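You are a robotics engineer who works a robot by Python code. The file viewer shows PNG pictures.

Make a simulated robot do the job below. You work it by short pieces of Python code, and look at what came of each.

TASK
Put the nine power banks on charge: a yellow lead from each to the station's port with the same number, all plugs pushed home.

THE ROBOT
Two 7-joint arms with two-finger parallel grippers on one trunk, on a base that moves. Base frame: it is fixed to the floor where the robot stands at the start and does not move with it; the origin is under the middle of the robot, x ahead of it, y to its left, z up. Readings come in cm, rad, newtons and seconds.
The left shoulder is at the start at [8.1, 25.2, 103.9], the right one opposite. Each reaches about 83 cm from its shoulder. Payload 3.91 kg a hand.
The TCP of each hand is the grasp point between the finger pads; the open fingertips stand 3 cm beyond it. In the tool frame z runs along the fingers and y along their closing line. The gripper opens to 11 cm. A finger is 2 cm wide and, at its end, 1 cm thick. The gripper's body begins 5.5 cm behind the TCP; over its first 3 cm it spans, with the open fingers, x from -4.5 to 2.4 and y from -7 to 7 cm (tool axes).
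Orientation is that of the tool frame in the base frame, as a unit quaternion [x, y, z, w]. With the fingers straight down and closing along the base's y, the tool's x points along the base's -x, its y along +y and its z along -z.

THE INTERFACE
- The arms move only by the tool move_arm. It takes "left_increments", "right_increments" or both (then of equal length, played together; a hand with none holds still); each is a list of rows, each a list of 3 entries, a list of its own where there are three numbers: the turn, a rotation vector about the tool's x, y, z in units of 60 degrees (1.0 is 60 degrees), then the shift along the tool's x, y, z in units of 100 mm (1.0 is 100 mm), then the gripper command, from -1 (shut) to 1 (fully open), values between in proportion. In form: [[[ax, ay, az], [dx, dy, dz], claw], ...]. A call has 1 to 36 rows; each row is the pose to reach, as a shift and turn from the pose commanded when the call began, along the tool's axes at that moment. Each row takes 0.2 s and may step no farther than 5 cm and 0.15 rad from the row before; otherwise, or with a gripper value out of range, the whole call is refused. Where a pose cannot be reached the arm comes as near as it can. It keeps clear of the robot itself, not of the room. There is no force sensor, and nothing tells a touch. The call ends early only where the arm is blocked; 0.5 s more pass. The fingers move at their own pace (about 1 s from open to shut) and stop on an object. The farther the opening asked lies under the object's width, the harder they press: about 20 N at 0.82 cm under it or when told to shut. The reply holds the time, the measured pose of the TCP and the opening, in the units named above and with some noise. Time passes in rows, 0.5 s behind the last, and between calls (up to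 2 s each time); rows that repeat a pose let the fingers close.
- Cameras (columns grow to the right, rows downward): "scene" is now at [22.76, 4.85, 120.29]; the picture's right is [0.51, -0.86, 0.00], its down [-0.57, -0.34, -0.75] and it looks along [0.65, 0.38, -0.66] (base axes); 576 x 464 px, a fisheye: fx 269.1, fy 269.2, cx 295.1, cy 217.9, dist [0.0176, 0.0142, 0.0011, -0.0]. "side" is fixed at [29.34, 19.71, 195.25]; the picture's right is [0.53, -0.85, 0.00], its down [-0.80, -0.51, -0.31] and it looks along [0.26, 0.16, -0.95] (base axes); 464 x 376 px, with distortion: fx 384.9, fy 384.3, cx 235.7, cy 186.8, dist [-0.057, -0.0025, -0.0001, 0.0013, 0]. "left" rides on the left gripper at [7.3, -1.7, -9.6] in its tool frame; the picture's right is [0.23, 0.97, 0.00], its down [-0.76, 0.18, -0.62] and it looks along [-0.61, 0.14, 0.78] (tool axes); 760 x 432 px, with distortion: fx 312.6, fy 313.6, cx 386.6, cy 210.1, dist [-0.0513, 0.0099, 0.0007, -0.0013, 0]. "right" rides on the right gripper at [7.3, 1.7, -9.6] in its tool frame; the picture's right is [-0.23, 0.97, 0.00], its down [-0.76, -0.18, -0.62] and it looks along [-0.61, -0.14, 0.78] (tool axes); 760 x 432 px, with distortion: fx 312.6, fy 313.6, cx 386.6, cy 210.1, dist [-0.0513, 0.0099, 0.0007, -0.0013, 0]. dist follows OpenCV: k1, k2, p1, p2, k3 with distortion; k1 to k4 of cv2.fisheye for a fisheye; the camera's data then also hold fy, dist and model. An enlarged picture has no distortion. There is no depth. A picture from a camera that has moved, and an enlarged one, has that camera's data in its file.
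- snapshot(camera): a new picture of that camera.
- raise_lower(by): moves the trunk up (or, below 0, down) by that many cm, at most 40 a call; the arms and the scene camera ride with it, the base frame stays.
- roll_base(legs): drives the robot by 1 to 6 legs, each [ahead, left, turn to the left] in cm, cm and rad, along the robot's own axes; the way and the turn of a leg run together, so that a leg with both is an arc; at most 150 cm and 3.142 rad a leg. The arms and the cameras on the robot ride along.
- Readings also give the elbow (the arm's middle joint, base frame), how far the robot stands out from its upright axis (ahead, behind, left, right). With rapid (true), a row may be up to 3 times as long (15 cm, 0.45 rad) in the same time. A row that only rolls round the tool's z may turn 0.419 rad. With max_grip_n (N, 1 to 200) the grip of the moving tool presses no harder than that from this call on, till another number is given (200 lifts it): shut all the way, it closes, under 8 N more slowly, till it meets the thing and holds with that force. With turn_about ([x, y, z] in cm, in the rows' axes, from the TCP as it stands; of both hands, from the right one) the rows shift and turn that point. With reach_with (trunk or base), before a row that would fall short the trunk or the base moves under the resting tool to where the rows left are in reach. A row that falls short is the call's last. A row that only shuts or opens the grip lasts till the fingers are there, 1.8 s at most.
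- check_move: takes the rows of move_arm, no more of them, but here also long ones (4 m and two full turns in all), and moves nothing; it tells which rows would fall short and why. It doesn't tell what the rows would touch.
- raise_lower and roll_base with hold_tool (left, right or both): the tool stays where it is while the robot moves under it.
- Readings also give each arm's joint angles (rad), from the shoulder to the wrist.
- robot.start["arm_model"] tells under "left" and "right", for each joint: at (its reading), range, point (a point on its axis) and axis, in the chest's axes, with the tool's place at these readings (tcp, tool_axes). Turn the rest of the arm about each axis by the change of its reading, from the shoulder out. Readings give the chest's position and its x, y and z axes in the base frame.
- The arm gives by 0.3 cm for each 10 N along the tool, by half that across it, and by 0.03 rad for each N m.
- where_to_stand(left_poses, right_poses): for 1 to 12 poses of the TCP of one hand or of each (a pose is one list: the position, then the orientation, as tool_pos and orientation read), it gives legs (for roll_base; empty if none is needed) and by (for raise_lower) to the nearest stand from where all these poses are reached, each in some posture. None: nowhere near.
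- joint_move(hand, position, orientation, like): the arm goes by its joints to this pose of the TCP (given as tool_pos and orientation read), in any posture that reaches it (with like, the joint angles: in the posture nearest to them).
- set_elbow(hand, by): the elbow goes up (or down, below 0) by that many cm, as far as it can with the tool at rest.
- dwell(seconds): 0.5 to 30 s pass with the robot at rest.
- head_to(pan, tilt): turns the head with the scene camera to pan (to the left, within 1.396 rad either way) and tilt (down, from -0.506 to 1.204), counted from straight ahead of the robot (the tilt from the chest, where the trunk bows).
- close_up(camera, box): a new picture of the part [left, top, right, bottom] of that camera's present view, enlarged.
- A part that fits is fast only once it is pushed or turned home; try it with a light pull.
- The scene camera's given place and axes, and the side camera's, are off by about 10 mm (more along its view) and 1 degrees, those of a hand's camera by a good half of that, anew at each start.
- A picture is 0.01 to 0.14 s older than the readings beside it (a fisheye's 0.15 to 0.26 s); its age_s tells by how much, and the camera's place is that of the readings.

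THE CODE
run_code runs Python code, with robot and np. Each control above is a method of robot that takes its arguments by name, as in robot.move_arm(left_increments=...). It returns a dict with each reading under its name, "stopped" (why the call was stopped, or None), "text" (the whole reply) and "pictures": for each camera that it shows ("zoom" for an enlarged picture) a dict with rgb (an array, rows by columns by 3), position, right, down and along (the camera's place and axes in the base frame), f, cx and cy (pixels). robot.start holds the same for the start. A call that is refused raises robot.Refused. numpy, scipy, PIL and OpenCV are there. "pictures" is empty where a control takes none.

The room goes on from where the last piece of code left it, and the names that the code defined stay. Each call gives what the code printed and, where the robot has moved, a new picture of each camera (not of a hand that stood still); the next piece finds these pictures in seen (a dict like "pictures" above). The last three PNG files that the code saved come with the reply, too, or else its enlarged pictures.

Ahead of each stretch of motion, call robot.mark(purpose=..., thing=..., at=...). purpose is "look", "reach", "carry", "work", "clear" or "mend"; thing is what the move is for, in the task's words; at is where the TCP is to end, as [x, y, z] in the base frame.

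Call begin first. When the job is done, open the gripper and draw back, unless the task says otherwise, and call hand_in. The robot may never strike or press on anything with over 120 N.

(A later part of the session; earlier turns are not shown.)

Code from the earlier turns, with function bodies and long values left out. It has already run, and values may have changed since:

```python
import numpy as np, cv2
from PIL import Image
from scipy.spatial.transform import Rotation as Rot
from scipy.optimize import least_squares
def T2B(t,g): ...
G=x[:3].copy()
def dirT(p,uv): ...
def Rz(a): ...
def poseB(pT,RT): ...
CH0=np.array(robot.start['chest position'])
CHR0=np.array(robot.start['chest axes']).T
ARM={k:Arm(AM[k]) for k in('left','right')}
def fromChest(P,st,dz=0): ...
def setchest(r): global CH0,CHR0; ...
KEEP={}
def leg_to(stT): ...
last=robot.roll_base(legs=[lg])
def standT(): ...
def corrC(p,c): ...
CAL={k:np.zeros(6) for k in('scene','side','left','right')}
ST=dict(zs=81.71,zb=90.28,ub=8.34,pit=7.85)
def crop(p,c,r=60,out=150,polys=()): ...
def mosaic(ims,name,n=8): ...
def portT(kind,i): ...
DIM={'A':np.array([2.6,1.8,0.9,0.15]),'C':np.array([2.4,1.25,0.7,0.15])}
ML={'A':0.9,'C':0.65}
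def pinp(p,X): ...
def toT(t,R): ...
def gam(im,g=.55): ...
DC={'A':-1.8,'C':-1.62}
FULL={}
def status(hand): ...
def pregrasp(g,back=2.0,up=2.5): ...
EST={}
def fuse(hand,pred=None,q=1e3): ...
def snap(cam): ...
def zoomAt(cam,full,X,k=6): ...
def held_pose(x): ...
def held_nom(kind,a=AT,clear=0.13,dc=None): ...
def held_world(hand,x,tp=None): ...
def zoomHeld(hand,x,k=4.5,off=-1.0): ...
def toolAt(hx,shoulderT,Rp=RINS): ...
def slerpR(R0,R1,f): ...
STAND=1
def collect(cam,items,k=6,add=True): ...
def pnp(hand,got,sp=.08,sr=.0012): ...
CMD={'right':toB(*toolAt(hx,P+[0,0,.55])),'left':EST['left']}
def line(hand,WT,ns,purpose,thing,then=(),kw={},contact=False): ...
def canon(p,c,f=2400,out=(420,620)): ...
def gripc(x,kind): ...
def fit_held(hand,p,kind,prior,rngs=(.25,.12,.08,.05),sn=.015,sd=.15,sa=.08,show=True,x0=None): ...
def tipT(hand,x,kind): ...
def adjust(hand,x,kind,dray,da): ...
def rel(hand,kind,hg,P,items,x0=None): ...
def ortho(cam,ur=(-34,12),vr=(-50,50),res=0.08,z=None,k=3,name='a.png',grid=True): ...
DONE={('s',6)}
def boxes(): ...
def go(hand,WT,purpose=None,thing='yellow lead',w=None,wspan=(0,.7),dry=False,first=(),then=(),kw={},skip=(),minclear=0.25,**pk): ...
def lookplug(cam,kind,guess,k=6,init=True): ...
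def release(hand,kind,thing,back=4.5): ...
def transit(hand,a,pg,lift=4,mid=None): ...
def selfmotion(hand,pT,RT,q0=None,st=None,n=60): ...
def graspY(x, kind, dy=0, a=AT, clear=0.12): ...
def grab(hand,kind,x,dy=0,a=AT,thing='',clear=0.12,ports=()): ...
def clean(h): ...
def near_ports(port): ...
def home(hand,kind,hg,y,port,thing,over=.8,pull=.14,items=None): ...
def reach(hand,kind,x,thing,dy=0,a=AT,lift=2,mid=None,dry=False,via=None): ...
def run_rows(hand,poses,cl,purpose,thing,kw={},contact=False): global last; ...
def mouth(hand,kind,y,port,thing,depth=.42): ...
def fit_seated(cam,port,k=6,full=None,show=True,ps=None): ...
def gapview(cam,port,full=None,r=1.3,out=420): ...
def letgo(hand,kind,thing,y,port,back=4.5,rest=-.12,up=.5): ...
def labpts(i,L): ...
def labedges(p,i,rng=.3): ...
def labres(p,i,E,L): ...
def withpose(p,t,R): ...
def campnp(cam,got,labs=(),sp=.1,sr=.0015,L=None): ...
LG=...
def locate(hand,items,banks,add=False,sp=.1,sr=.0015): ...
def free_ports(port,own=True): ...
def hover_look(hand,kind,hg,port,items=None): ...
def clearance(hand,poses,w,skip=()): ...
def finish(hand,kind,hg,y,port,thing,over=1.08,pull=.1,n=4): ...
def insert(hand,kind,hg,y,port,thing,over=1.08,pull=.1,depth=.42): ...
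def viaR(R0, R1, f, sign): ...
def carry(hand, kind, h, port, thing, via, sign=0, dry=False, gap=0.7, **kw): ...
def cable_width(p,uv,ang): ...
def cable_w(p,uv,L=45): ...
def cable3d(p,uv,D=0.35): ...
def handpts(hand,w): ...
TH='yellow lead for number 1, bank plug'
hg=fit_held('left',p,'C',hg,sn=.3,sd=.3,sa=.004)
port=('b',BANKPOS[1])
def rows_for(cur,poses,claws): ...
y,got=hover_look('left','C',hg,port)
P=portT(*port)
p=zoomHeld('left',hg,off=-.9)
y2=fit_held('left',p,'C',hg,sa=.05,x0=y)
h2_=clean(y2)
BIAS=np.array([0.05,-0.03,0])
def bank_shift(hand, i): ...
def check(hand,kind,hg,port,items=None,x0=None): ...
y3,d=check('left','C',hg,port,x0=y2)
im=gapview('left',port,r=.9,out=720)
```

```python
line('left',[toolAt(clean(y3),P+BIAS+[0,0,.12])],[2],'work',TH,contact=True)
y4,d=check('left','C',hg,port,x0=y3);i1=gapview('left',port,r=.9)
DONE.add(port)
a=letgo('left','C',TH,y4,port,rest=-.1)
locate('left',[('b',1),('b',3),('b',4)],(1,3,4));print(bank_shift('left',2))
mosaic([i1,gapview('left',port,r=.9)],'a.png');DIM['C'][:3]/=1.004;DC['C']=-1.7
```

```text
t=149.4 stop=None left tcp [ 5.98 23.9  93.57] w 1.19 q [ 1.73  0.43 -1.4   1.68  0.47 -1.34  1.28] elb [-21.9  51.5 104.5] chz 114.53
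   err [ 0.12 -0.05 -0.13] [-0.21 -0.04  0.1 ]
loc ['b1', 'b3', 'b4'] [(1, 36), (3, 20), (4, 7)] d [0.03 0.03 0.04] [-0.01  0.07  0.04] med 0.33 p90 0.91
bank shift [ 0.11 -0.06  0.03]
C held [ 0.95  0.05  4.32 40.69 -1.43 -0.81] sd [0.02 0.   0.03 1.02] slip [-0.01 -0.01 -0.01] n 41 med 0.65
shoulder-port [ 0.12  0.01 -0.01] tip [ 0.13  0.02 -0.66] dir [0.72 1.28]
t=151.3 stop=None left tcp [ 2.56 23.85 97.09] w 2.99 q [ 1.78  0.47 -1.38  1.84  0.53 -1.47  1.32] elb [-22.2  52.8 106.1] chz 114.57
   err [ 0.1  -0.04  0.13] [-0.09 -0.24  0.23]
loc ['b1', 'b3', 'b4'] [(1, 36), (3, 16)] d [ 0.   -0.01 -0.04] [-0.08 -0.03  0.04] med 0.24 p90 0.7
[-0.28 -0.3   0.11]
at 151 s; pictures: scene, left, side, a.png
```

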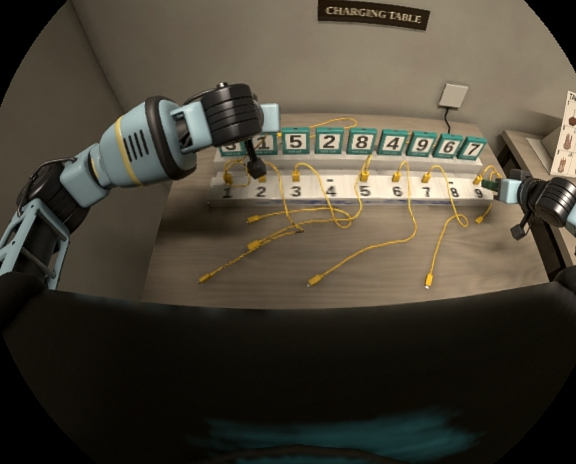

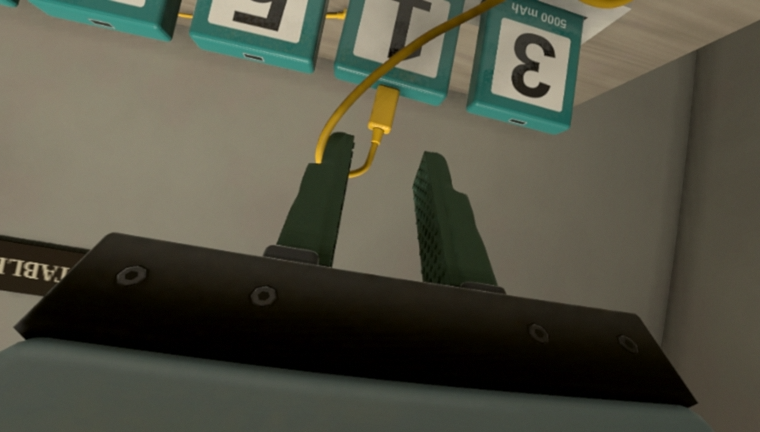

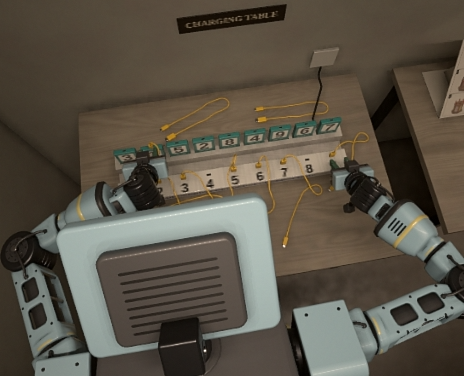

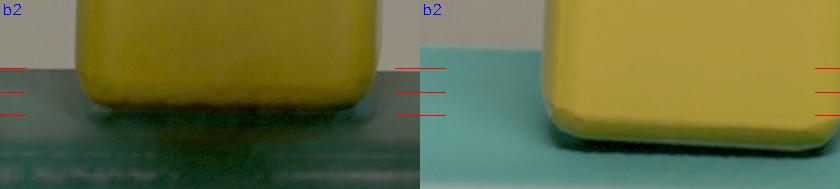

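```python
t,R=EST['left'];q=zoomAt('left',FULL['left'],t+R@[1,-2,4],2.4);d1=zoomAt('side',snap('side'),t+R@[0,-1,3],7);d2=zoomAt('scene',snap('scene'),T2B([3,28,86],G),5)
Image.fromarray(gam(q['rgb'],.6)).save('a.png');Image.fromarray(np.hstack([cv2.resize(gam(d1['rgb'],.7),(703,576)),gam(d2['rgb'],.7)])).save('b.png')
```

```text
at 151 s; pictures: a.png, b.png
```

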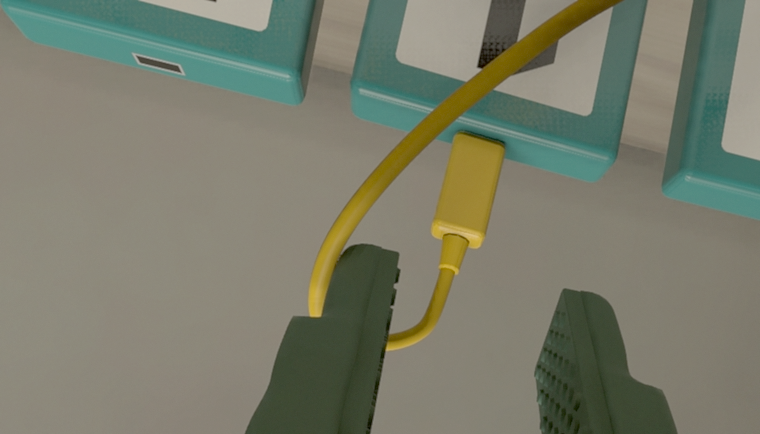

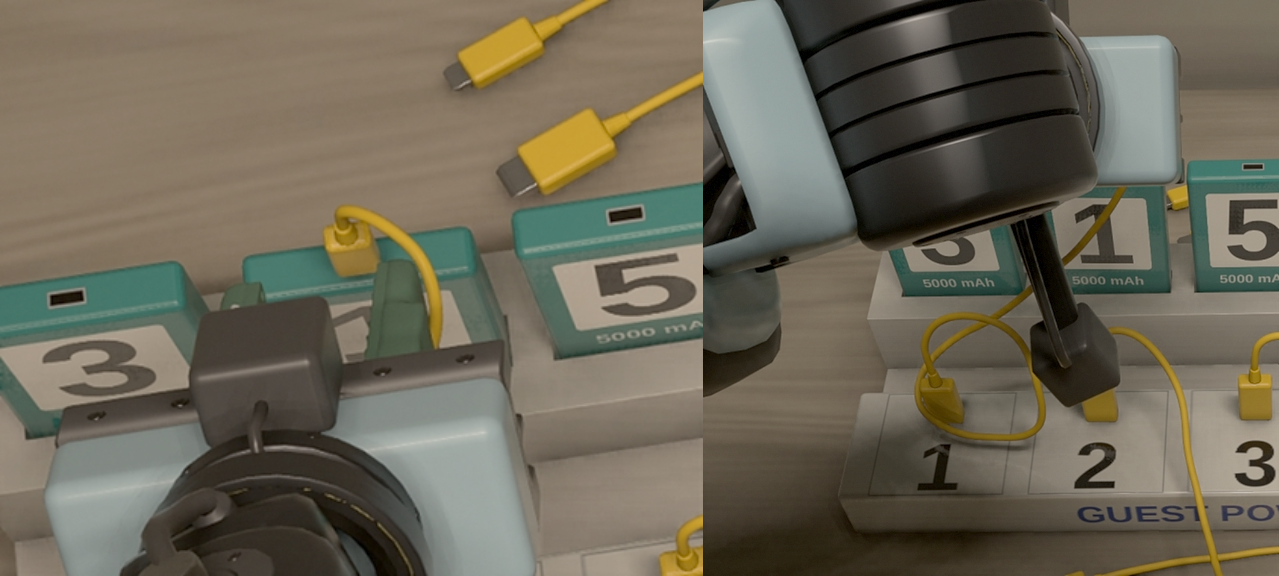

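```python
F1=KEEP['legs1'][0];c=corrC(F1,CAL['right'])
for uv in((62,110),(55,175),(22,40),(1,100),(245,120)):
    o,d=dirT(c,uv);print(uv,[(z,(o+d*(z-o[2])/d[2])[:2].round(0)-[-58.1,15]) for z in(85,78,70,60)])
Image.fromarray(gam(F1['rgb'],.4)).save('a.png')
xBLA,_=lookplug('side','A',[15.9,19.7,1.9]);xBLC,_=lookplug('side','C',[19.8,21.4,1.9]);xBRA,_=lookplug('side','A',[17.9,-11.3,1.53]);xBRC,_=lookplug('side','C',[22.1,-11.3,1.5])
setchest(last)
def clear_q(hand,st,pT,RT,q,w=3.4):
    A=ARM[hand];Ps=fromChest(A.fk(q)[2],st);H=handpts(hand,w);X=H[:,:3]@RT.T+pT;f=np.linspace(.15,1,7)[:,None];X2=Ps[5]*(1-f)+Ps[3]*f;res={}
    for part,XX,rr in(('hand',X,H[:,3]),('arm',X2,np.array([5.5,7.2,7.2,6.2,5,5.5,6.3]))):
        for nm,b in boxes().items():
            if nm=='table':continue
            b=np.array(b);d=(np.linalg.norm(np.maximum(0,np.maximum(b[:,0]-XX,XX-b[:,1])),axis=1)-rr).min()
            if d<4:res[part+'-'+nm]=round(float(d),1)
    return res
for st in((-46,15,0),(-44,15,0.15),(-44,10,.3)):
    for nm,x,k in(('BLA',xBLA,'A'),('BLC',xBLC,'C'),('BRA',xBRA,'A'),('BRC',xBRC,'C')):
        g=graspY(x,k,0,np.radians(42));S=selfmotion('right',*g,q0=ARM['right'].q0,st=st,n=40)
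        if S is None:print(st,nm,None);continue
        s=S[S[:,9]<2.9][-1];print(st,nm,s[:3].round(0),s[3:],clear_q('right',st,*g,s[3:]))
```

```text
(62, 110) [(85, array([13.1, -1. ])), (78, array([1.1, 3. ])), (70, array([-12.9,   7. ])), (60, array([-29.9,  12. ]))]
(55, 175) [(85, array([13.1, -4. ])), (78, array([ 2.1, -3. ])), (70, array([-11.9,  -1. ])), (60, array([-27.9,   2. ]))]
(22, 40) [(85, array([8.1, 3. ])), (78, array([-5.9, 10. ])), (70, array([-21.9,  17. ])), (60, array([-42.9,  26. ]))]
(1, 100) [(85, array([8.1, 0. ])), (78, array([-6.9,  4. ])), (70, array([-22.9,   9. ])), (60, array([-43.9,  15. ]))]
(245, 120) [(85, array([23.1, -2. ])), (78, array([18.1,  2. ])), (70, array([12.1,  5. ])), (60, array([ 5.1, 10. ]))]
A fit [16.034 19.898  1.967 -0.   ] n 83 med 0.39
C fit [19.922 21.54   1.97  -0.   ] n 81 med 0.29
A fit [ 17.978 -11.424   1.552  -0.   ] n 83 med 0.42
C fit [ 22.199 -11.485   1.557  -0.   ] n 81 med 0.31
(-46, 15, 0) BLA None
(-46, 15, 0) BLC None
(-46, 15, 0) BRA [-10. -26. 108.] [ 1.91  0.55 -2.17  0.67  2.86 -1.18  1.27] {'hand-rack': 0.7, 'hand-banks': 2.5, 'arm-banks': 1.6}
(-46, 15, 0) BRC None
(-44, 15, 0.15) BLA [ -1. -10. 110.] [ 1.98  0.24 -2.22  0.87  2.86 -1.    1.38] {'hand-rack': 2.5, 'hand-banks': 3.1, 'arm-banks': 4.0}
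(-44, 15, 0.15) BLC None
(-44, 15, 0.15) BRA [ -8. -30. 112.] [ 2.06  0.91 -2.31  1.11  2.86 -0.97  1.27] {'hand-rack': 0.7, 'hand-banks': 2.5, 'arm-banks': 2.8}
(-44, 15, 0.15) BRC [ -6. -26. 109.] [ 1.92  0.77 -2.16  0.78  2.84 -1.14  1.26] {'arm-banks': 3.0}
(-44, 10, 0.3) BLA [  3. -13. 111.] [ 2.02  0.39 -2.25  1.06  2.86 -0.84  1.45] {'hand-rack': 2.5, 'hand-banks': 3.1}
(-44, 10, 0.3) BLC [  2.  -8. 108.] [ 1.92  0.25 -2.19  0.68  2.87 -1.05  1.41] {'hand-wall': 1.3}
(-44, 10, 0.3) BRA [ -6. -35. 113.] [ 2.16  1.13 -2.37  1.36  2.78 -0.81  1.36] {'hand-rack': 0.7, 'hand-banks': 2.5, 'arm-banks': 3.3}
(-44, 10, 0.3) BRC [ -3. -32. 112.] [ 2.06  1.01 -2.29  1.12  2.85 -0.93  1.32] {}
at 151 s; pictures: a.png
```

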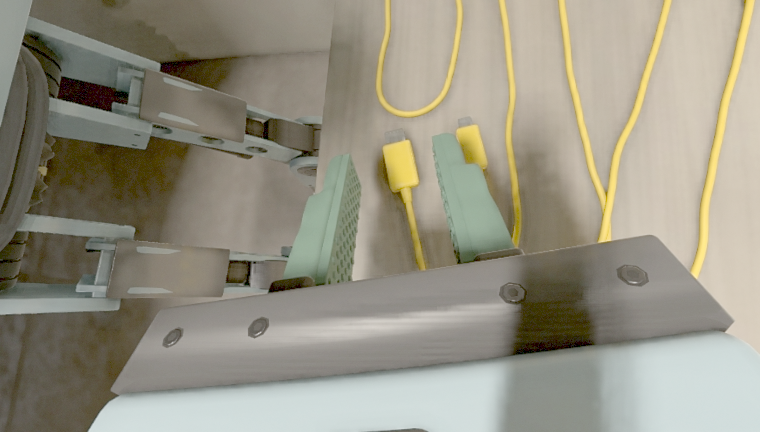

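```python
aB=np.radians(42);hnA=held_nom('A',aB);hnC=held_nom('C',aB)
PS=dict(BLA=graspY(xBLA,'A',-.05,aB),s4=toolAt(hnA,portT('s',4)),BLC=graspY(xBLC,'C',-.3,aB),b6=toolAt(hnC,portT('b',6)),BRA=graspY(xBRA,'A',0,aB),s8=toolAt(hnA,portT('s',8)),BRC=graspY(xBRC,'C',0,aB),b5=toolAt(hnC,portT('b',5)))
for st in((-44,10,.3),(-44,14,.3),(-43,16,.15),(-46,14,.45)):
    print(st)
    for nm,g in PS.items():
        S=selfmotion('right',*g,q0=ARM['right'].q0,st=st,n=30)
        if S is None:print('  ',nm,None);continue
        s=S[len(S)//2];print('  ',nm,'z',S[0,2].round(0),S[-1,2].round(0),s[:3].round(0),s[3:],clear_q('right',st,*g,s[3:]) if nm[0]=='B' else '')
mosaic([],'a.png')
```

```text
(-44, 10, 0.3)
   BLA z 90.0 108.0 [ -2. -14.  95.] [ 1.36  0.38 -0.81  1.1   1.49 -1.35  1.92] {'hand-rack': 2.2, 'hand-banks': 2.9, 'arm-banks': -1.8}
   s4 z 100.0 123.0 [ -0. -18. 100.] [ 1.59  0.54 -1.82  2.38  0.24 -2.01  2.05] 
   BLC z 91.0 108.0 [ -2. -13.  95.] [ 1.37  0.34 -0.78  1.05  1.39 -1.22  2.11] {'arm-banks': -1.7}
   b6 None
   BRA z 88.0 110.0 [-11. -36. 100.] [ 1.01  1.1  -0.66  1.36  1.91 -1.19  1.79] {'hand-rack': 0.7, 'hand-banks': 2.5, 'arm-banks': -0.6}
   s8 None
   BRC z 90.0 110.0 [ -8. -33.  99.] [ 1.16  0.96 -0.66  1.12  1.83 -1.31  1.72] {'arm-banks': -0.4}
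   b5 z 83.0 122.0 [ -5. -30. 102.] [ 1.43  0.93 -1.25  2.49  0.36 -1.83  1.58] 
(-44, 14, 0.3)
   BLA z 90.0 109.0 [ -3. -14.  95.] [ 1.32  0.48 -0.8   1.18  1.54 -1.37  1.9 ] {'hand-rack': 2.2, 'hand-banks': 2.9, 'arm-banks': -1.9}
   s4 z 81.0 116.0 [ -5. -21.  95.] [ 1.28  0.71 -1.56  2.47  0.01 -1.99  1.77] 
   BLC z 90.0 108.0 [ -3. -12.  95.] [ 1.33  0.43 -0.76  1.13  1.43 -1.24  2.09] {'arm-banks': -1.9}
   b6 None
   BRA z 89.0 111.0 [-12. -33. 102.] [ 1.01  1.14 -0.67  1.29  1.98 -1.23  1.69] {'hand-rack': 0.7, 'hand-banks': 2.5, 'arm-banks': -0.3}
   s8 z 107.0 126.0 [-28. -41. 120.] [ 1.26  1.97 -1.82  2.48 -0.39 -0.77  2.03] 
   BRC z 91.0 110.0 [ -8. -30. 100.] [ 1.17  0.99 -0.67  1.04  1.88 -1.36  1.62] {'arm-banks': -0.0}
   b5 None
(-43, 16, 0.15)
   BLA z 92.0 108.0 [ -5. -11.  96.] [ 1.4   0.3  -0.85  1.02  1.51 -1.42  1.81] {'hand-rack': 2.2, 'hand-banks': 2.9, 'arm-banks': -1.8}
   s4 z 81.0 117.0 [ -9. -22.  95.] [ 1.31  0.63 -1.57  2.43  0.01 -1.91  1.68] 
   BLC z 92.0 108.0 [ -4. -10.  96.] [ 1.41  0.25 -0.81  0.97  1.41 -1.27  1.99] {'arm-banks': -1.7}
   b6 z 86.0 116.0 [-18. -37. 106.] [ 1.26  1.27 -1.07  2.51  0.43 -1.41  1.39] 
   BRA z 90.0 110.0 [-13. -30.  99.] [ 1.19  0.91 -0.69  1.14  1.81 -1.38  1.68] {'hand-rack': 0.7, 'hand-banks': 2.5, 'arm-banks': -1.1}
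   s8 z 108.0 126.0 [-31. -41. 119.] [ 1.11  1.84 -1.53  2.43 -0.24 -0.72  1.88] 
   BRC z 94.0 108.0 [ -9. -26.  99.] [ 1.35  0.76 -0.71  0.84  1.73 -1.47  1.56] {'arm-banks': -0.4}
   b5 z 83.0 121.0 [-11. -30. 102.] [ 1.4   0.95 -1.2   2.47  0.37 -1.68  1.45] 
(-46, 14, 0.45)
   BLA z 88.0 109.0 [ -2. -15.  96.] [ 1.23  0.69 -0.73  1.28  1.62 -1.32  1.92] {'hand-rack': 2.2, 'hand-banks': 2.9, 'arm-banks': -1.6}
   s4 None
   BLC z 89.0 109.0 [ -2. -13.  95.] [ 1.24  0.64 -0.7   1.24  1.5  -1.19  2.12] {'arm-banks': -1.6}
   b6 None
   BRA z 92.0 111.0 [-10. -33. 107.] [ 0.84  1.38 -0.73  1.3   2.3  -1.08  1.53] {'hand-rack': 0.7, 'hand-banks': 2.5, 'arm-banks': 1.3}
   s8 z 107.0 127.0 [-31. -39. 121.] [ 1.53  2.19 -2.11  2.45 -0.43 -0.66  2.  ] 
   BRC z 92.0 110.0 [ -8. -29. 103.] [ 1.    1.21 -0.67  1.06  2.11 -1.26  1.54] {'arm-banks': 1.2}
   b5 None
at 151 s; pictures: a.png
```

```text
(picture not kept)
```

```python
print(robot.where_to_stand(right_poses=[poseB(*g) for g in PS.values()])['text'])
def chest_at(dz):
    pit=0.469-0.0135*dz;return np.array([4.64-.2*dz,0,114.5+.95*dz]),Rot.from_rotvec([0,pit,0]).as_matrix()
A=ARM['right'];SH=A.P[1];la=np.linalg.norm(A.P[3]-SH);lb=np.linalg.norm(A.P[5]-A.P[3])
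res=[]
for dz in(0,5,10):
  ch,cr=chest_at(dz)
  for u in range(-48,-37,2):
    for v in range(0,21,3):
      for hd in(0,.15,.3):
        S=Rz(hd)@(ch+cr@SH)+[u,v,0];d={k:np.linalg.norm(g[0]-19*g[1][:,2]-S) for k,g in PS.items()}
        res.append((min(min(61.5-d[k] for k in d if k[0]=='B'),min(d[k]-26 for k in d if k[0]!='B')),dz,u,v,hd,S.round(0),np.array(list(d.values())).round(0)))
res.sort(key=lambda r:-r[0])
for dz in(0,5,10):
    for r in [r for r in res if r[1]==dz][:4]:print(round(r[0],1),*r[1:])
```

```text
legs: [[7.5, -7.5, 0.0], [0.0, 0.0, 0.524]]
by: 0.0
0.5 0 -40 15 0 [-34. -10. 114.] [60. 30. 61. 27. 57. 27. 61. 28.]
-0.0 0 -44 12 0.15 [-34. -12. 114.] [61. 31. 62. 27. 57. 27. 61. 29.]
-0.1 0 -44 15 0.15 [-34.  -9. 114.] [60. 29. 61. 27. 58. 28. 62. 28.]
-0.1 0 -40 12 0 [-34. -13. 114.] [61. 32. 62. 27. 56. 26. 60. 30.]
0.5 5 -44 12 0.3 [-31. -10. 118.] [60. 32. 60. 26. 57. 29. 61. 28.]
0.2 5 -40 12 0.15 [-31. -12. 118.] [60. 32. 61. 26. 56. 28. 60. 29.]
0.1 5 -44 9 0.3 [-31. -13. 118.] [61. 34. 61. 27. 56. 28. 60. 30.]
0.1 5 -44 15 0.3 [-31.  -7. 118.] [59. 30. 60. 26. 58. 31. 61. 27.]
0.7 10 -40 12 0.3 [-28. -11. 123.] [59. 34. 60. 27. 56. 31. 60. 29.]
0.6 10 -40 15 0.3 [-28.  -8. 123.] [59. 33. 59. 27. 57. 33. 61. 28.]
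0.6 10 -38 6 0.3 [-26. -17. 123.] [60. 37. 60. 27. 53. 29. 57. 30.]
0.6 10 -40 9 0.3 [-28. -14. 123.] [60. 36. 61. 27. 56. 30. 59. 30.]
at 151 s; pictures: scene, side
```

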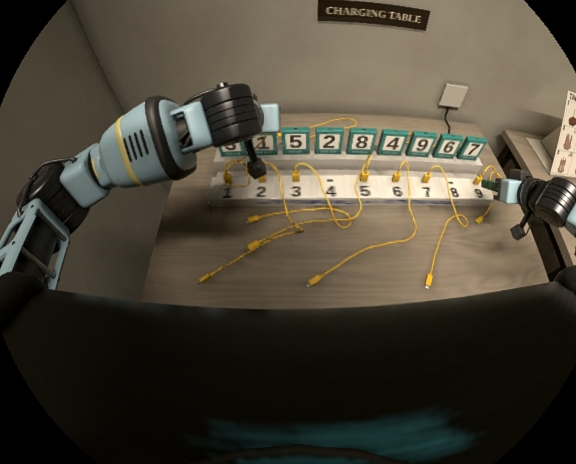

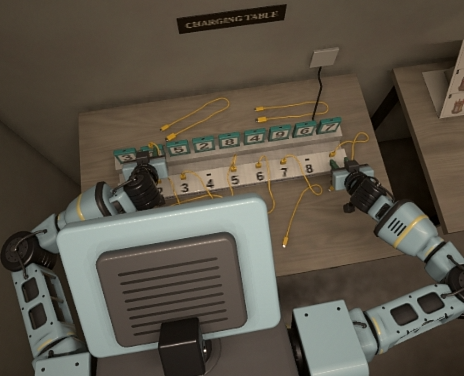

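```python
sv=(CH0.copy(),CHR0.copy())
for dz,st in((8,(-42,12,.27)),(8,(-43,13,.3)),(5,(-44,13,.3))):
    CH0,CHR0=chest_at(dz);print(dz,st)
    for nm in('BLA','s4','BRA','s8','BLC','BRC'):
        g=PS[nm]
        if nm[0]=='s':g=(g[0]-4.5*g[1][:,2],g[1])
        S=selfmotion('right',*g,q0=ARM['right'].q0,st=st,n=30)
        if S is None:print('  ',nm,None);continue
        for s in(S[len(S)//2],S[-1]):print('  ',nm,'z',S[0,2].round(0),S[-1,2].round(0),s[:3].round(0),s[3:],clear_q('right',st,*g,s[3:]) if nm[0]=='B' else '')
CH0,CHR0=sv
```

```text
8 (-42, 12, 0.27)
   BLA z 98.0 111.0 [ -4. -12. 101.] [ 1.21  0.3  -0.86  0.88  1.51 -1.26  1.71] {'hand-rack': 2.2, 'hand-banks': 2.9, 'arm-banks': 0.7}
   BLA z 98.0 111.0 [  1. -12. 111.] [ 1.66  0.36 -2.    0.88  2.62 -0.86  1.46] {'hand-rack': 2.2, 'hand-banks': 2.9}
   s4 z 89.0 100.0 [ -6. -20. 100.] [ 1.15  0.55 -1.73  2.35 -0.09 -2.01  1.87] 
   s4 z 89.0 100.0 [ -6. -20. 100.] [ 1.16  0.55 -1.74  2.35 -0.09 -2.01  1.88] 
   BRA z 95.0 114.0 [-11. -33. 105.] [ 0.92  0.96 -0.74  1.13  1.9  -1.17  1.59] {'hand-rack': 0.7, 'hand-banks': 2.5, 'arm-banks': 0.7}
   BRA z 95.0 114.0 [ -6. -32. 114.] [ 1.63  1.04 -2.    1.13  2.72 -0.86  1.26] {'hand-rack': 0.7, 'hand-banks': 2.5, 'arm-banks': 3.5}
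   s8 z 120.0 126.0 [-23. -43. 124.] [ 0.73  1.75 -1.63  2.47 -0.6  -1.02  2.19] 
   s8 z 120.0 126.0 [-14. -39. 126.] [-0.46  1.92 -0.62  2.47 -0.64 -1.23  2.5 ] 
   BLC z 99.0 111.0 [ -4. -10. 102.] [ 1.22  0.25 -0.81  0.81  1.43 -1.12  1.88] {'arm-banks': 0.8}
   BLC z 99.0 111.0 [  1. -11. 111.] [ 1.63  0.33 -1.95  0.81  2.57 -0.73  1.66] {}
   BRC z 98.0 113.0 [ -7. -28. 104.] [ 1.08  0.81 -0.73  0.84  1.83 -1.29  1.49] {'arm-banks': 1.6}
   BRC z 98.0 113.0 [ -3. -28. 113.] [ 1.6   0.88 -2.    0.84  2.8  -1.    1.21] {}
8 (-43, 13, 0.3)
   BLA z 98.0 112.0 [ -4. -11. 102.] [ 1.2   0.35 -0.84  0.89  1.54 -1.27  1.69] {'hand-rack': 2.2, 'hand-banks': 2.9, 'arm-banks': 0.7}
   BLA z 98.0 112.0 [  1. -11. 112.] [ 1.65  0.42 -2.    0.89  2.63 -0.87  1.44] {'hand-rack': 2.2, 'hand-banks': 2.9}
   s4 z 89.0 119.0 [ -7. -20. 100.] [ 1.13  0.62 -1.7   2.38 -0.11 -1.98  1.86] 
   s4 z 89.0 119.0 [  2.  -3. 119.] [ 1.94  0.14 -2.51  2.38  0.53 -1.77  2.83] 
   BRA z 96.0 114.0 [-11. -31. 105.] [ 0.91  0.98 -0.74  1.08  1.94 -1.18  1.55] {'hand-rack': 0.7, 'hand-banks': 2.5, 'arm-banks': 0.8}
   BRA z 96.0 114.0 [ -6. -31. 114.] [ 1.62  1.06 -2.01  1.08  2.76 -0.89  1.22] {'hand-rack': 0.7, 'hand-banks': 2.5, 'arm-banks': 3.5}
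   s8 z 119.0 127.0 [-23. -42. 125.] [ 0.83  1.79 -1.74  2.44 -0.62 -0.98  2.23] 
   s8 z 119.0 127.0 [-14. -38. 127.] [-0.36  1.93 -0.74  2.44 -0.67 -1.2   2.56] 
   BLC z 99.0 111.0 [ -4.  -9. 102.] [ 1.21  0.3  -0.8   0.83  1.45 -1.13  1.87] {'arm-banks': 0.8}
   BLC z 99.0 111.0 [  1. -10. 111.] [ 1.63  0.38 -1.94  0.82  2.59 -0.74  1.64] {}
   BRC z 99.0 112.0 [ -7. -27. 105.] [ 1.08  0.83 -0.73  0.77  1.86 -1.31  1.44] {'arm-banks': 1.7}
   BRC z 99.0 112.0 [ -4. -27. 112.] [ 1.59  0.9  -2.01  0.77  2.84 -1.05  1.17] {}
5 (-44, 13, 0.3)
   BLA z 95.0 110.0 [ -4. -12.  99.] [ 1.26  0.38 -0.83  0.96  1.53 -1.31  1.76] {'hand-rack': 2.2, 'hand-banks': 2.9, 'arm-banks': -0.2}
   BLA z 95.0 110.0 [  1. -12. 110.] [ 1.75  0.46 -1.99  0.96  2.59 -0.88  1.5 ] {'hand-rack': 2.2, 'hand-banks': 2.9}
   s4 z 86.0 94.0 [-12. -21.  94.] [ 0.95  0.62 -1.4   2.44 -0.22 -2.01  1.58] 
   s4 z 86.0 94.0 [-12. -21.  94.] [ 0.95  0.62 -1.4   2.44 -0.22 -2.01  1.58] 
   BRA z 93.0 113.0 [-12. -32. 104.] [ 0.97  1.02 -0.71  1.14  1.93 -1.21  1.61] {'hand-rack': 0.7, 'hand-banks': 2.5, 'arm-banks': 0.3}
   BRA z 93.0 113.0 [ -7. -32. 113.] [ 1.72  1.11 -2.    1.14  2.69 -0.91  1.3 ] {'hand-rack': 0.7, 'hand-banks': 2.5, 'arm-banks': 3.1}
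   s8 z 113.0 128.0 [-27. -42. 124.] [ 1.1   1.9  -1.86  2.5  -0.53 -0.89  2.12] 
   s8 z 113.0 128.0 [-14. -36. 128.] [-0.18  2.02 -0.87  2.5  -0.67 -1.17  2.6 ] 
   BLC z 96.0 110.0 [ -4. -10.  99.] [ 1.27  0.33 -0.79  0.9   1.44 -1.17  1.94] {'arm-banks': -0.2}
   BLC z 96.0 110.0 [  1. -11. 110.] [ 1.72  0.42 -1.93  0.9   2.54 -0.75  1.71] {}
   BRC z 97.0 111.0 [ -8. -28. 103.] [ 1.14  0.87 -0.71  0.85  1.84 -1.33  1.51] {'arm-banks': 1.1}
   BRC z 97.0 111.0 [ -4. -28. 111.] [ 1.69  0.95 -2.    0.85  2.78 -1.06  1.24] {'arm-banks': 3.8}
at 151 s; pictures: none, as the robot has not moved
```

```python
t,R=toT(*CMD['left'])
go('left',[(t-3.2*R[:,2]+[0,.5,0],R),(np.array([-5,32,100.5]),R)],'clear',TH,vs=3)
STN=(-44,12,.3)
def ride(pT,RT,st):
    # the table-frame pose now that the base move to st takes to (pT,RT)
    s0=standT();p=Rz(st[2]).T@(pT-[st[0],st[1],0]);return Rz(s0[2])@p+[s0[0],s0[1],0],Rz(s0[2]-st[2])@RT
TH='yellow lead for number 4, station plug';g=graspY(xBLA,'A',-.05,aB);pg=pregrasp(g)
rp=ride(np.array([pg[0][0],pg[0][1]-.5,97.5]),pg[1],STN);cur=toT(*CMD['right']);print(rp[0])
W=[(cur[0]+[-2,5,7],slerpR(cur[1],rp[1],.2)),(rp[0]+[-3,-8,1],slerpR(cur[1],rp[1],.8)),rp]
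go('right',W,dry=True)
locate('left',[('b',1),('b',3),('b',4)],(1,3,4));print(bank_shift('left',2))
```

```text
7 rows; clear {}
t=153.0 stop=None left tcp [ -5.12  32.04 100.44] w 3.01 q [ 1.78  0.77 -1.3   2.23  0.62 -1.57  1.34] elb [-27.   61.5 107.5] chz 114.38
   err [-0.08  0.02 -0.06] [-0.15 -0.32  0.06]
[ 1.61  0.04 97.5 ]
18 rows; clear {}
every row is in reach
[ -6.5 -30.1  90.8] True [ 1.64  1.5  -1.42  2.02  0.92 -0.78  0.93] elb [-46. -43. 112.] wr [-19. -30. 105.]
[ -6.4 -23.   95.8] True [ 1.8   1.31 -1.3   1.99  1.31 -1.24  1.22] elb [-40. -42. 111.] wr [-14. -25. 113.]
[ -3.8 -15.   97.3] True [ 1.85  1.04 -1.26  1.75  1.59 -1.41  1.58] elb [-32. -37. 111.] wr [ -7. -20. 115.]
[-0.9 -6.7 98.3] True [ 1.84  0.82 -1.22  1.5   1.82 -1.41  1.92] elb [-27. -32. 109.] wr [ -1. -16. 115.]
[ 1.6  0.  97.5] True [ 1.79  0.66 -1.2   1.33  1.94 -1.32  2.12] elb [-24. -28. 108.] wr [  2. -13. 112.]
loc ['b1', 'b3', 'b4'] [(1, 36), (3, 16)] d [ 0.07 -0.01 -0.06] [-0.07 -0.06  0.04] med 0.26 p90 0.53
[0.03 0.06 0.01]
at 153 s; pictures: scene, left, side, 1184_zoom.png, 1185_zoom.png, 1187_zoom.png
```

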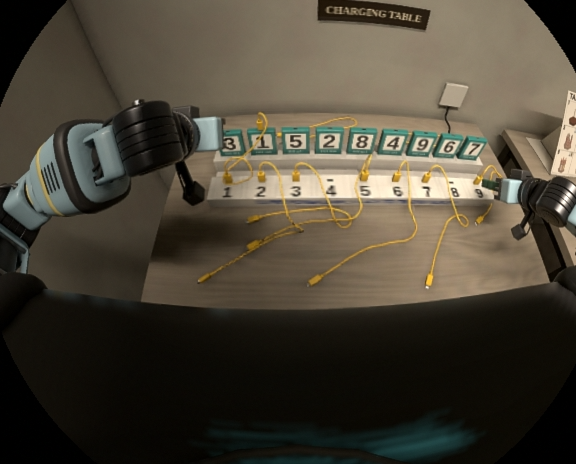

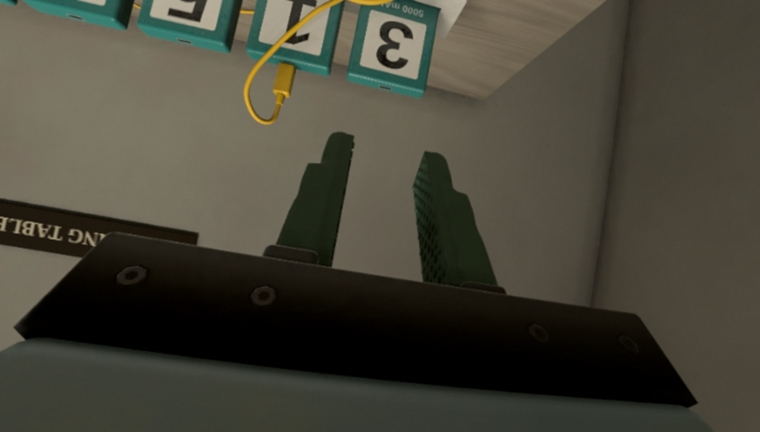

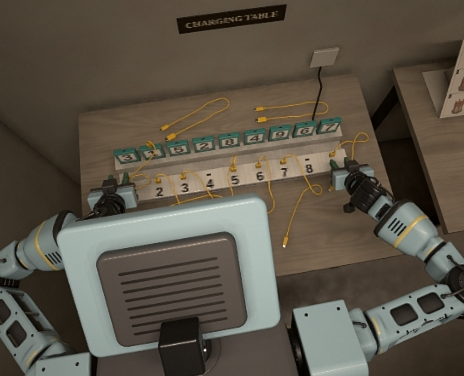

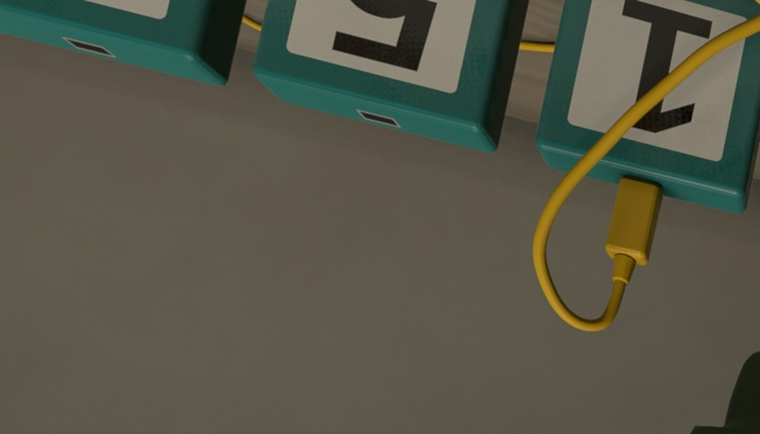

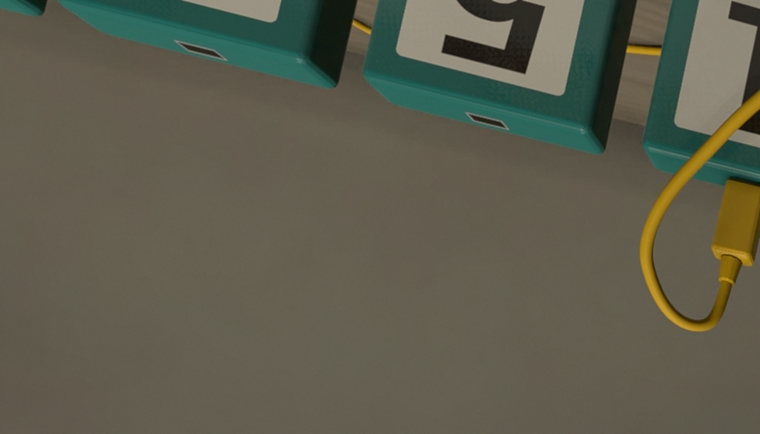

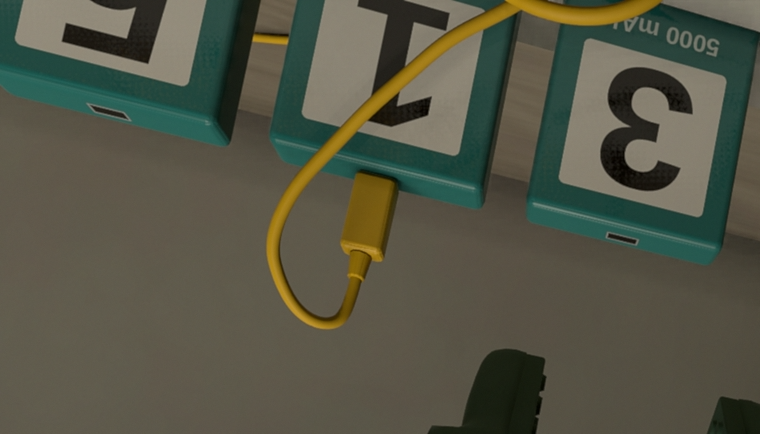

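```python
go('right',W,'reach',TH)
def roll(st,purpose,thing,hand='right'):
    global last,STAND
    lg=leg_to(st);s0=standT();pT=toT(*EST[hand])[0];p=Rz(s0[2]).T@(pT-[s0[0],s0[1],0]);at=T2B(Rz(st[2])@p+[st[0],st[1],0],G)[0]
    robot.mark(purpose=purpose,thing=thing,at=[float(x) for x in at]);last=robot.roll_base(legs=[lg]);STAND+=1;setchest(last)
    print('roll',np.array(lg),'->',np.array(standT()),last['stopped'],'t',last['time_s'])
    for hd in('left','right'): fuse(hd);CMD[hd]=EST[hd];FULL[hd]=snap(hd)
    status(hand)
roll(STN,'reach',TH)
xp,im=lookplug('right','A',xBLA,5,False);mosaic([im],'a.png')
g=graspY(xp,'A',-.05,aB);pg=pregrasp(g);go('right',[pg,g],dry=True,skip=('table',))
```

```text
18 rows; clear {}
t=157.1 stop=None right tcp [ 1.29 -0.07 97.6 ] w 3.42 q [ 1.79  0.67 -1.2   1.35  1.94 -1.32  2.13] elb [-24.2 -28.4 107.7] chz 114.38
   err [-0.19 -0.13  0.09] [-0.15 -0.12  0.08]
roll [13.71 -5.15  0.3 ] -> [-44.    11.8    0.31] None t 158.8
t=158.8 stop=None right tcp [17.41 14.86 97.54] w 3.42 q [ 1.79  0.67 -1.2   1.35  1.94 -1.32  2.13] elb [  0.9 -19.6 107.6] chz 114.44
A fit [15.989 19.903  1.971 -0.   ] n 82 med 0.45
7 rows; clear {'hand-rack': 2.1, 'hand-banks': 2.9, 'arm-banks': 0.6}
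every row is in reach
[17.6 15.4 90.1] True [ 1.68  0.64 -1.23  1.29  1.91 -1.23  2.02] elb [  0. -19. 104.] wr [ 22.   3. 104.]
[17.2 17.  81. ] True [ 1.56  0.54 -1.26  1.14  1.88 -1.13  1.88] elb [ -0. -16. 100.] wr [21.  5. 95.]
at 159 s; pictures: scene, right, left, side, a.png
```

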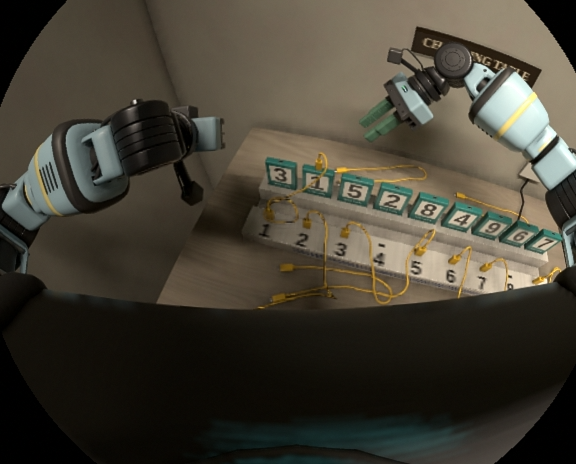

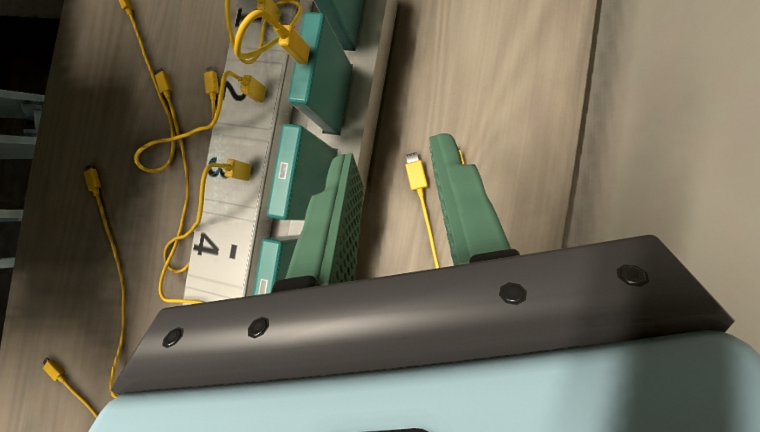

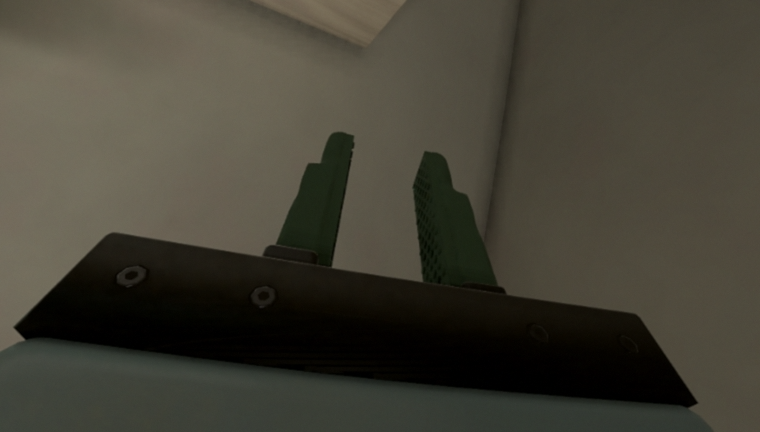

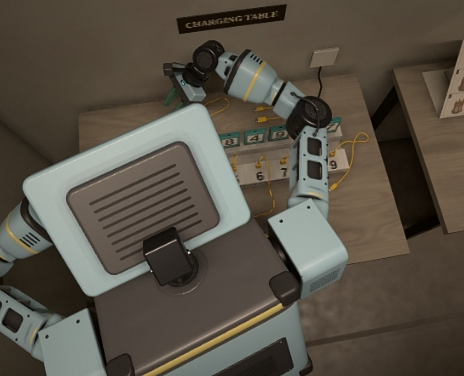

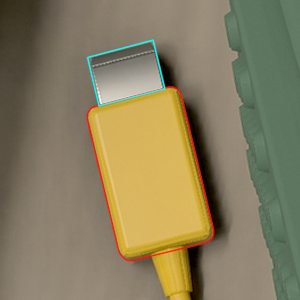

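```python
def elbow(hand,by,thing):
    global last
    robot.mark(purpose='reach',thing=thing,at=[float(x) for x in EST[hand][0]]);last=robot.set_elbow(hand=hand,by=by);status(hand);fuse(hand,CMD[hand],.1);FULL[hand]=snap(hand)
elbow('right',7,TH)
go('right',[pg],'reach',TH,vs=3)
xp0=xp;xp,im=lookplug('right','A',xp,4.5,False);mosaic([im],'a.png')
g=graspY(xp,'A',-.05,aB,.08);go('right',[g],dry=True,skip=('table',),vs=1.6)
```

```text
t=160.1 stop=None right tcp [17.42 14.83 97.55] w 3.42 q [ 2.07  0.7  -1.68  1.35  2.27 -1.11  1.99] elb [  1.3 -20.2 114. ] chz 114.48
7 rows; clear {'hand-rack': 3.0, 'hand-banks': 3.4}
t=162.0 stop=None right tcp [17.64 15.5  85.11] w 3.42 q [ 1.84  0.62 -1.69  1.21  2.24 -1.    1.81] elb [  1.3 -17.8 107.5] chz 114.53
   err [-0.04 -0.16  0.1 ] [-0.04 -0.13  0.14]
A fit [15.911 19.949  1.97  -0.   ] n 82 med 0.59
5 rows; clear {'hand-rack': 2.1, 'hand-banks': 2.8, 'arm-banks': 2.8}
every row is in reach
[17.5 15.9 84.5] True [ 1.83  0.61 -1.69  1.2   2.24 -0.99  1.81] elb [  1. -18. 107.] wr [22.  4. 99.]
[17.1 17.  81. ] True [ 1.77  0.56 -1.69  1.14  2.24 -0.95  1.76] elb [  1. -16. 105.] wr [21.  5. 95.]
at 162 s; pictures: scene, right, side, a.png
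```

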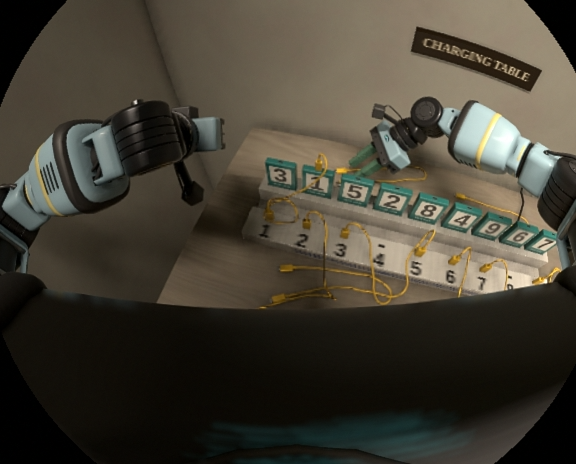

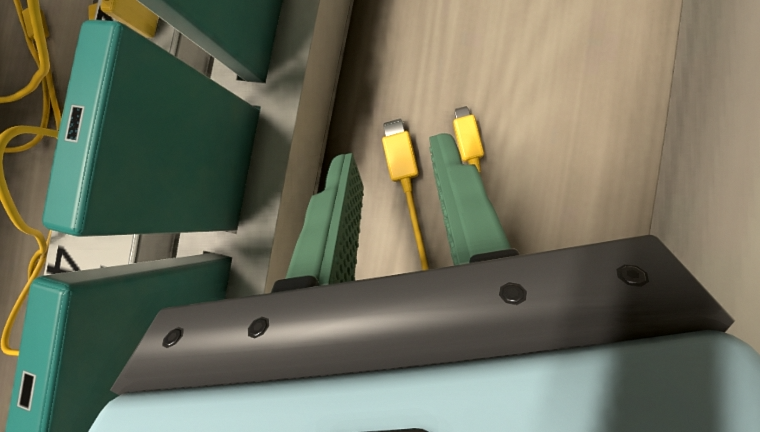

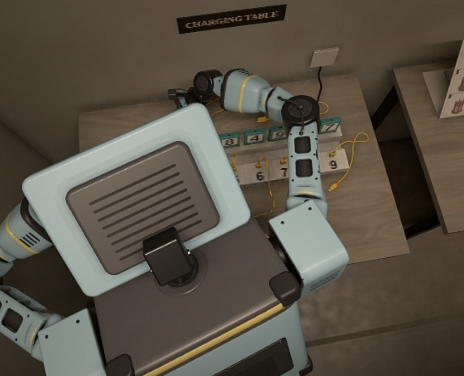

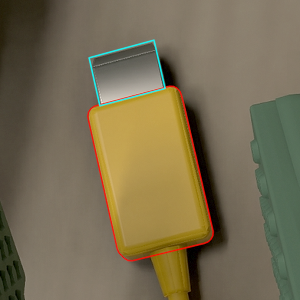

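```python
hg,HP=grab('right','A',xp,-.05,aB,thing=TH,clear=.08)
assert 1.55<last['right_width']<1.66
port=('s',4);hov=toolAt(clean(hg),portT(*port)+[0,0,1.6]);t0,R0=toT(*CMD['right']);R1=hov[1]
W=[(t0+[0.5,-1.5,6],slerpR(R0,R1,.03)),(np.array([17.5,11,93.5]),slerpR(R0,R1,.25)),(np.array([15,9,97.]),slerpR(R0,R1,.55))]
go('right',W,'carry',TH,skip=('table',))
```

```text
6 rows; clear {'hand-rack': 2.1, 'hand-banks': 2.8, 'arm-banks': 2.8}
t=163.9 stop=None right tcp [17.12 16.96 81.03] w 1.57 q [ 1.78  0.56 -1.7   1.14  2.24 -0.95  1.76] elb [  1.5 -16.1 105.7] chz 114.53
   err [ 0.03 -0.05  0.1 ] [-0.06 -0.1   0.14]
A held [ 0.63 -0.01  4.01 42.04  0.27  0.04] sd [0.01 0.   0.02 0.23] slip [ 0.01  0.   -0.02] n 42 med 0.32
height over table 0.06 tilt -0.1
11 rows; clear {'hand-rack': 2.8, 'hand-banks': 2.9}
t=166.4 stop=None right tcp [15.06  8.95 96.89] w 1.57 q [ 2.39  0.74 -1.98  1.82  1.56 -1.15  1.95] elb [ -0.3 -22.  121.5] chz 114.33
   err [ 0.06 -0.09 -0.06] [ 0.1   0.03 -0.26]
at 167 s; pictures: scene, right, side, a.png
```

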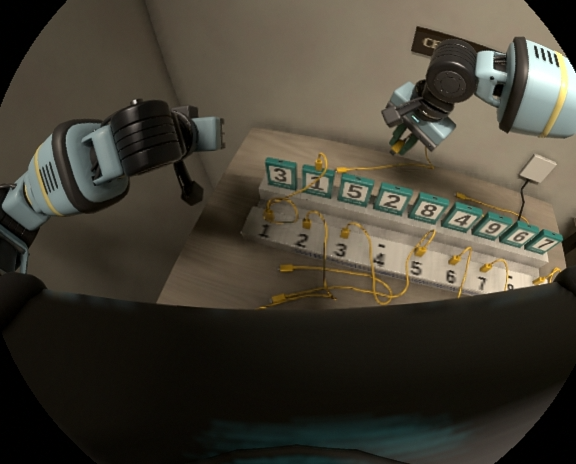

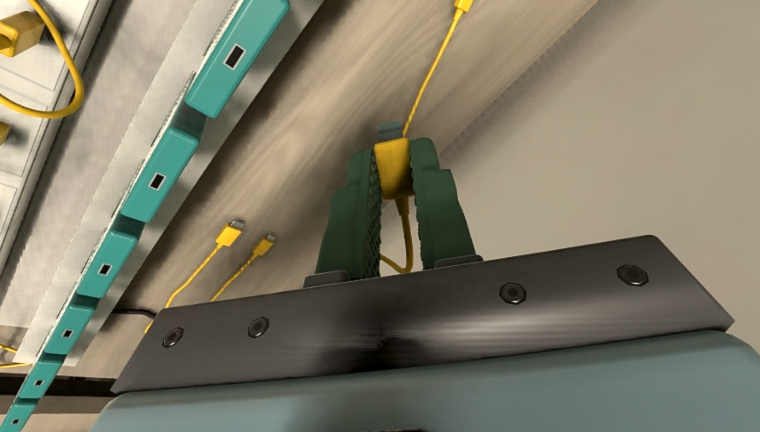

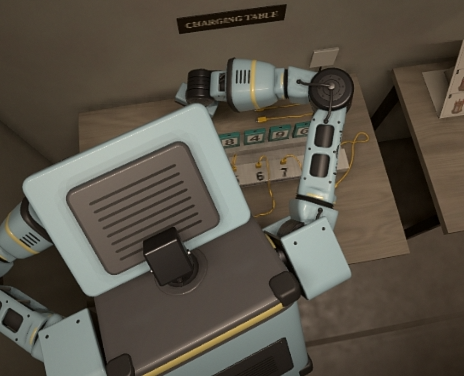

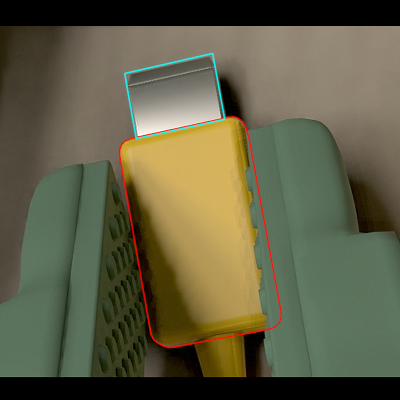

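```python
s=standT();STN=s;STF=(s[0]-13*np.cos(s[2]),s[1]-13*np.sin(s[2]),s[2])
roll(STF,'carry',TH)
t0,R0=toT(*CMD['right'])
carry('right','A',hg,port,TH,[(np.array([-1.5,6.5,94.]),.65)],dry=True)
carry('right','A',hg,port,TH,[(np.array([-1.5,6.5,94.]),.65)])
y,got=hover_look('right','A',hg,port)
```

```text
roll [-13.   0.   0.] -> [-56.77   7.88   0.3 ] None t 168.2
t=168.2 stop=None right tcp [ 2.38  5.32 97.12] w 1.57 q [ 2.39  0.74 -1.98  1.82  1.56 -1.15  1.95] elb [-12.5 -26.  121.2] chz 114.33
10 rows; clear {'hand-station': 3.1}
every row is in reach
[ 1.4  5.6 96.2] True [ 2.41  0.71 -2.02  1.91  1.42 -1.16  2.  ] elb [-13. -25. 122.] wr [ -5.   4. 114.]
[-1.9  7.  92.4] True [ 2.39  0.54 -2.19  2.13  0.92 -1.3   2.21] elb [-11. -20. 122.] wr [-14.   7. 107.]
[-2.6  8.  86.1] True [ 2.25  0.4  -2.31  2.09  0.64 -1.39  2.31] elb [-10. -15. 118.] wr [-17.   8.  99.]
10 rows; clear {'hand-station': 3.1}
t=171.2 stop=None right tcp [-2.5   7.99 85.88] w 1.57 q [ 2.15  0.47 -2.2   2.08  0.59 -1.45  2.22] elb [ -9.9 -17.1 115.5] chz 114.51
   err [ 0.11 -0.05 -0.14] [-0.    0.02  0.15]
loc ['s4'] [(2, 33), (3, 32), (4, 7), (5, 22), (6, 36)] d [-0.07  0.05 -0.07] [ 0.05 -0.04  0.02] med 0.12 p90 0.52
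A held [ 0.62  0.    4.02 42.34 -0.01  0.25] sd [0.02 0.01 0.02 0.85] slip [ 0.   -0.   -0.01] n 43 med 0.24
shoulder-port [0.03 0.03 1.42] tip [0.04 0.03 0.52] dir [0.35 0.02] twist -0.1
at 172 s; pictures: scene, right, left, side, a.png
```

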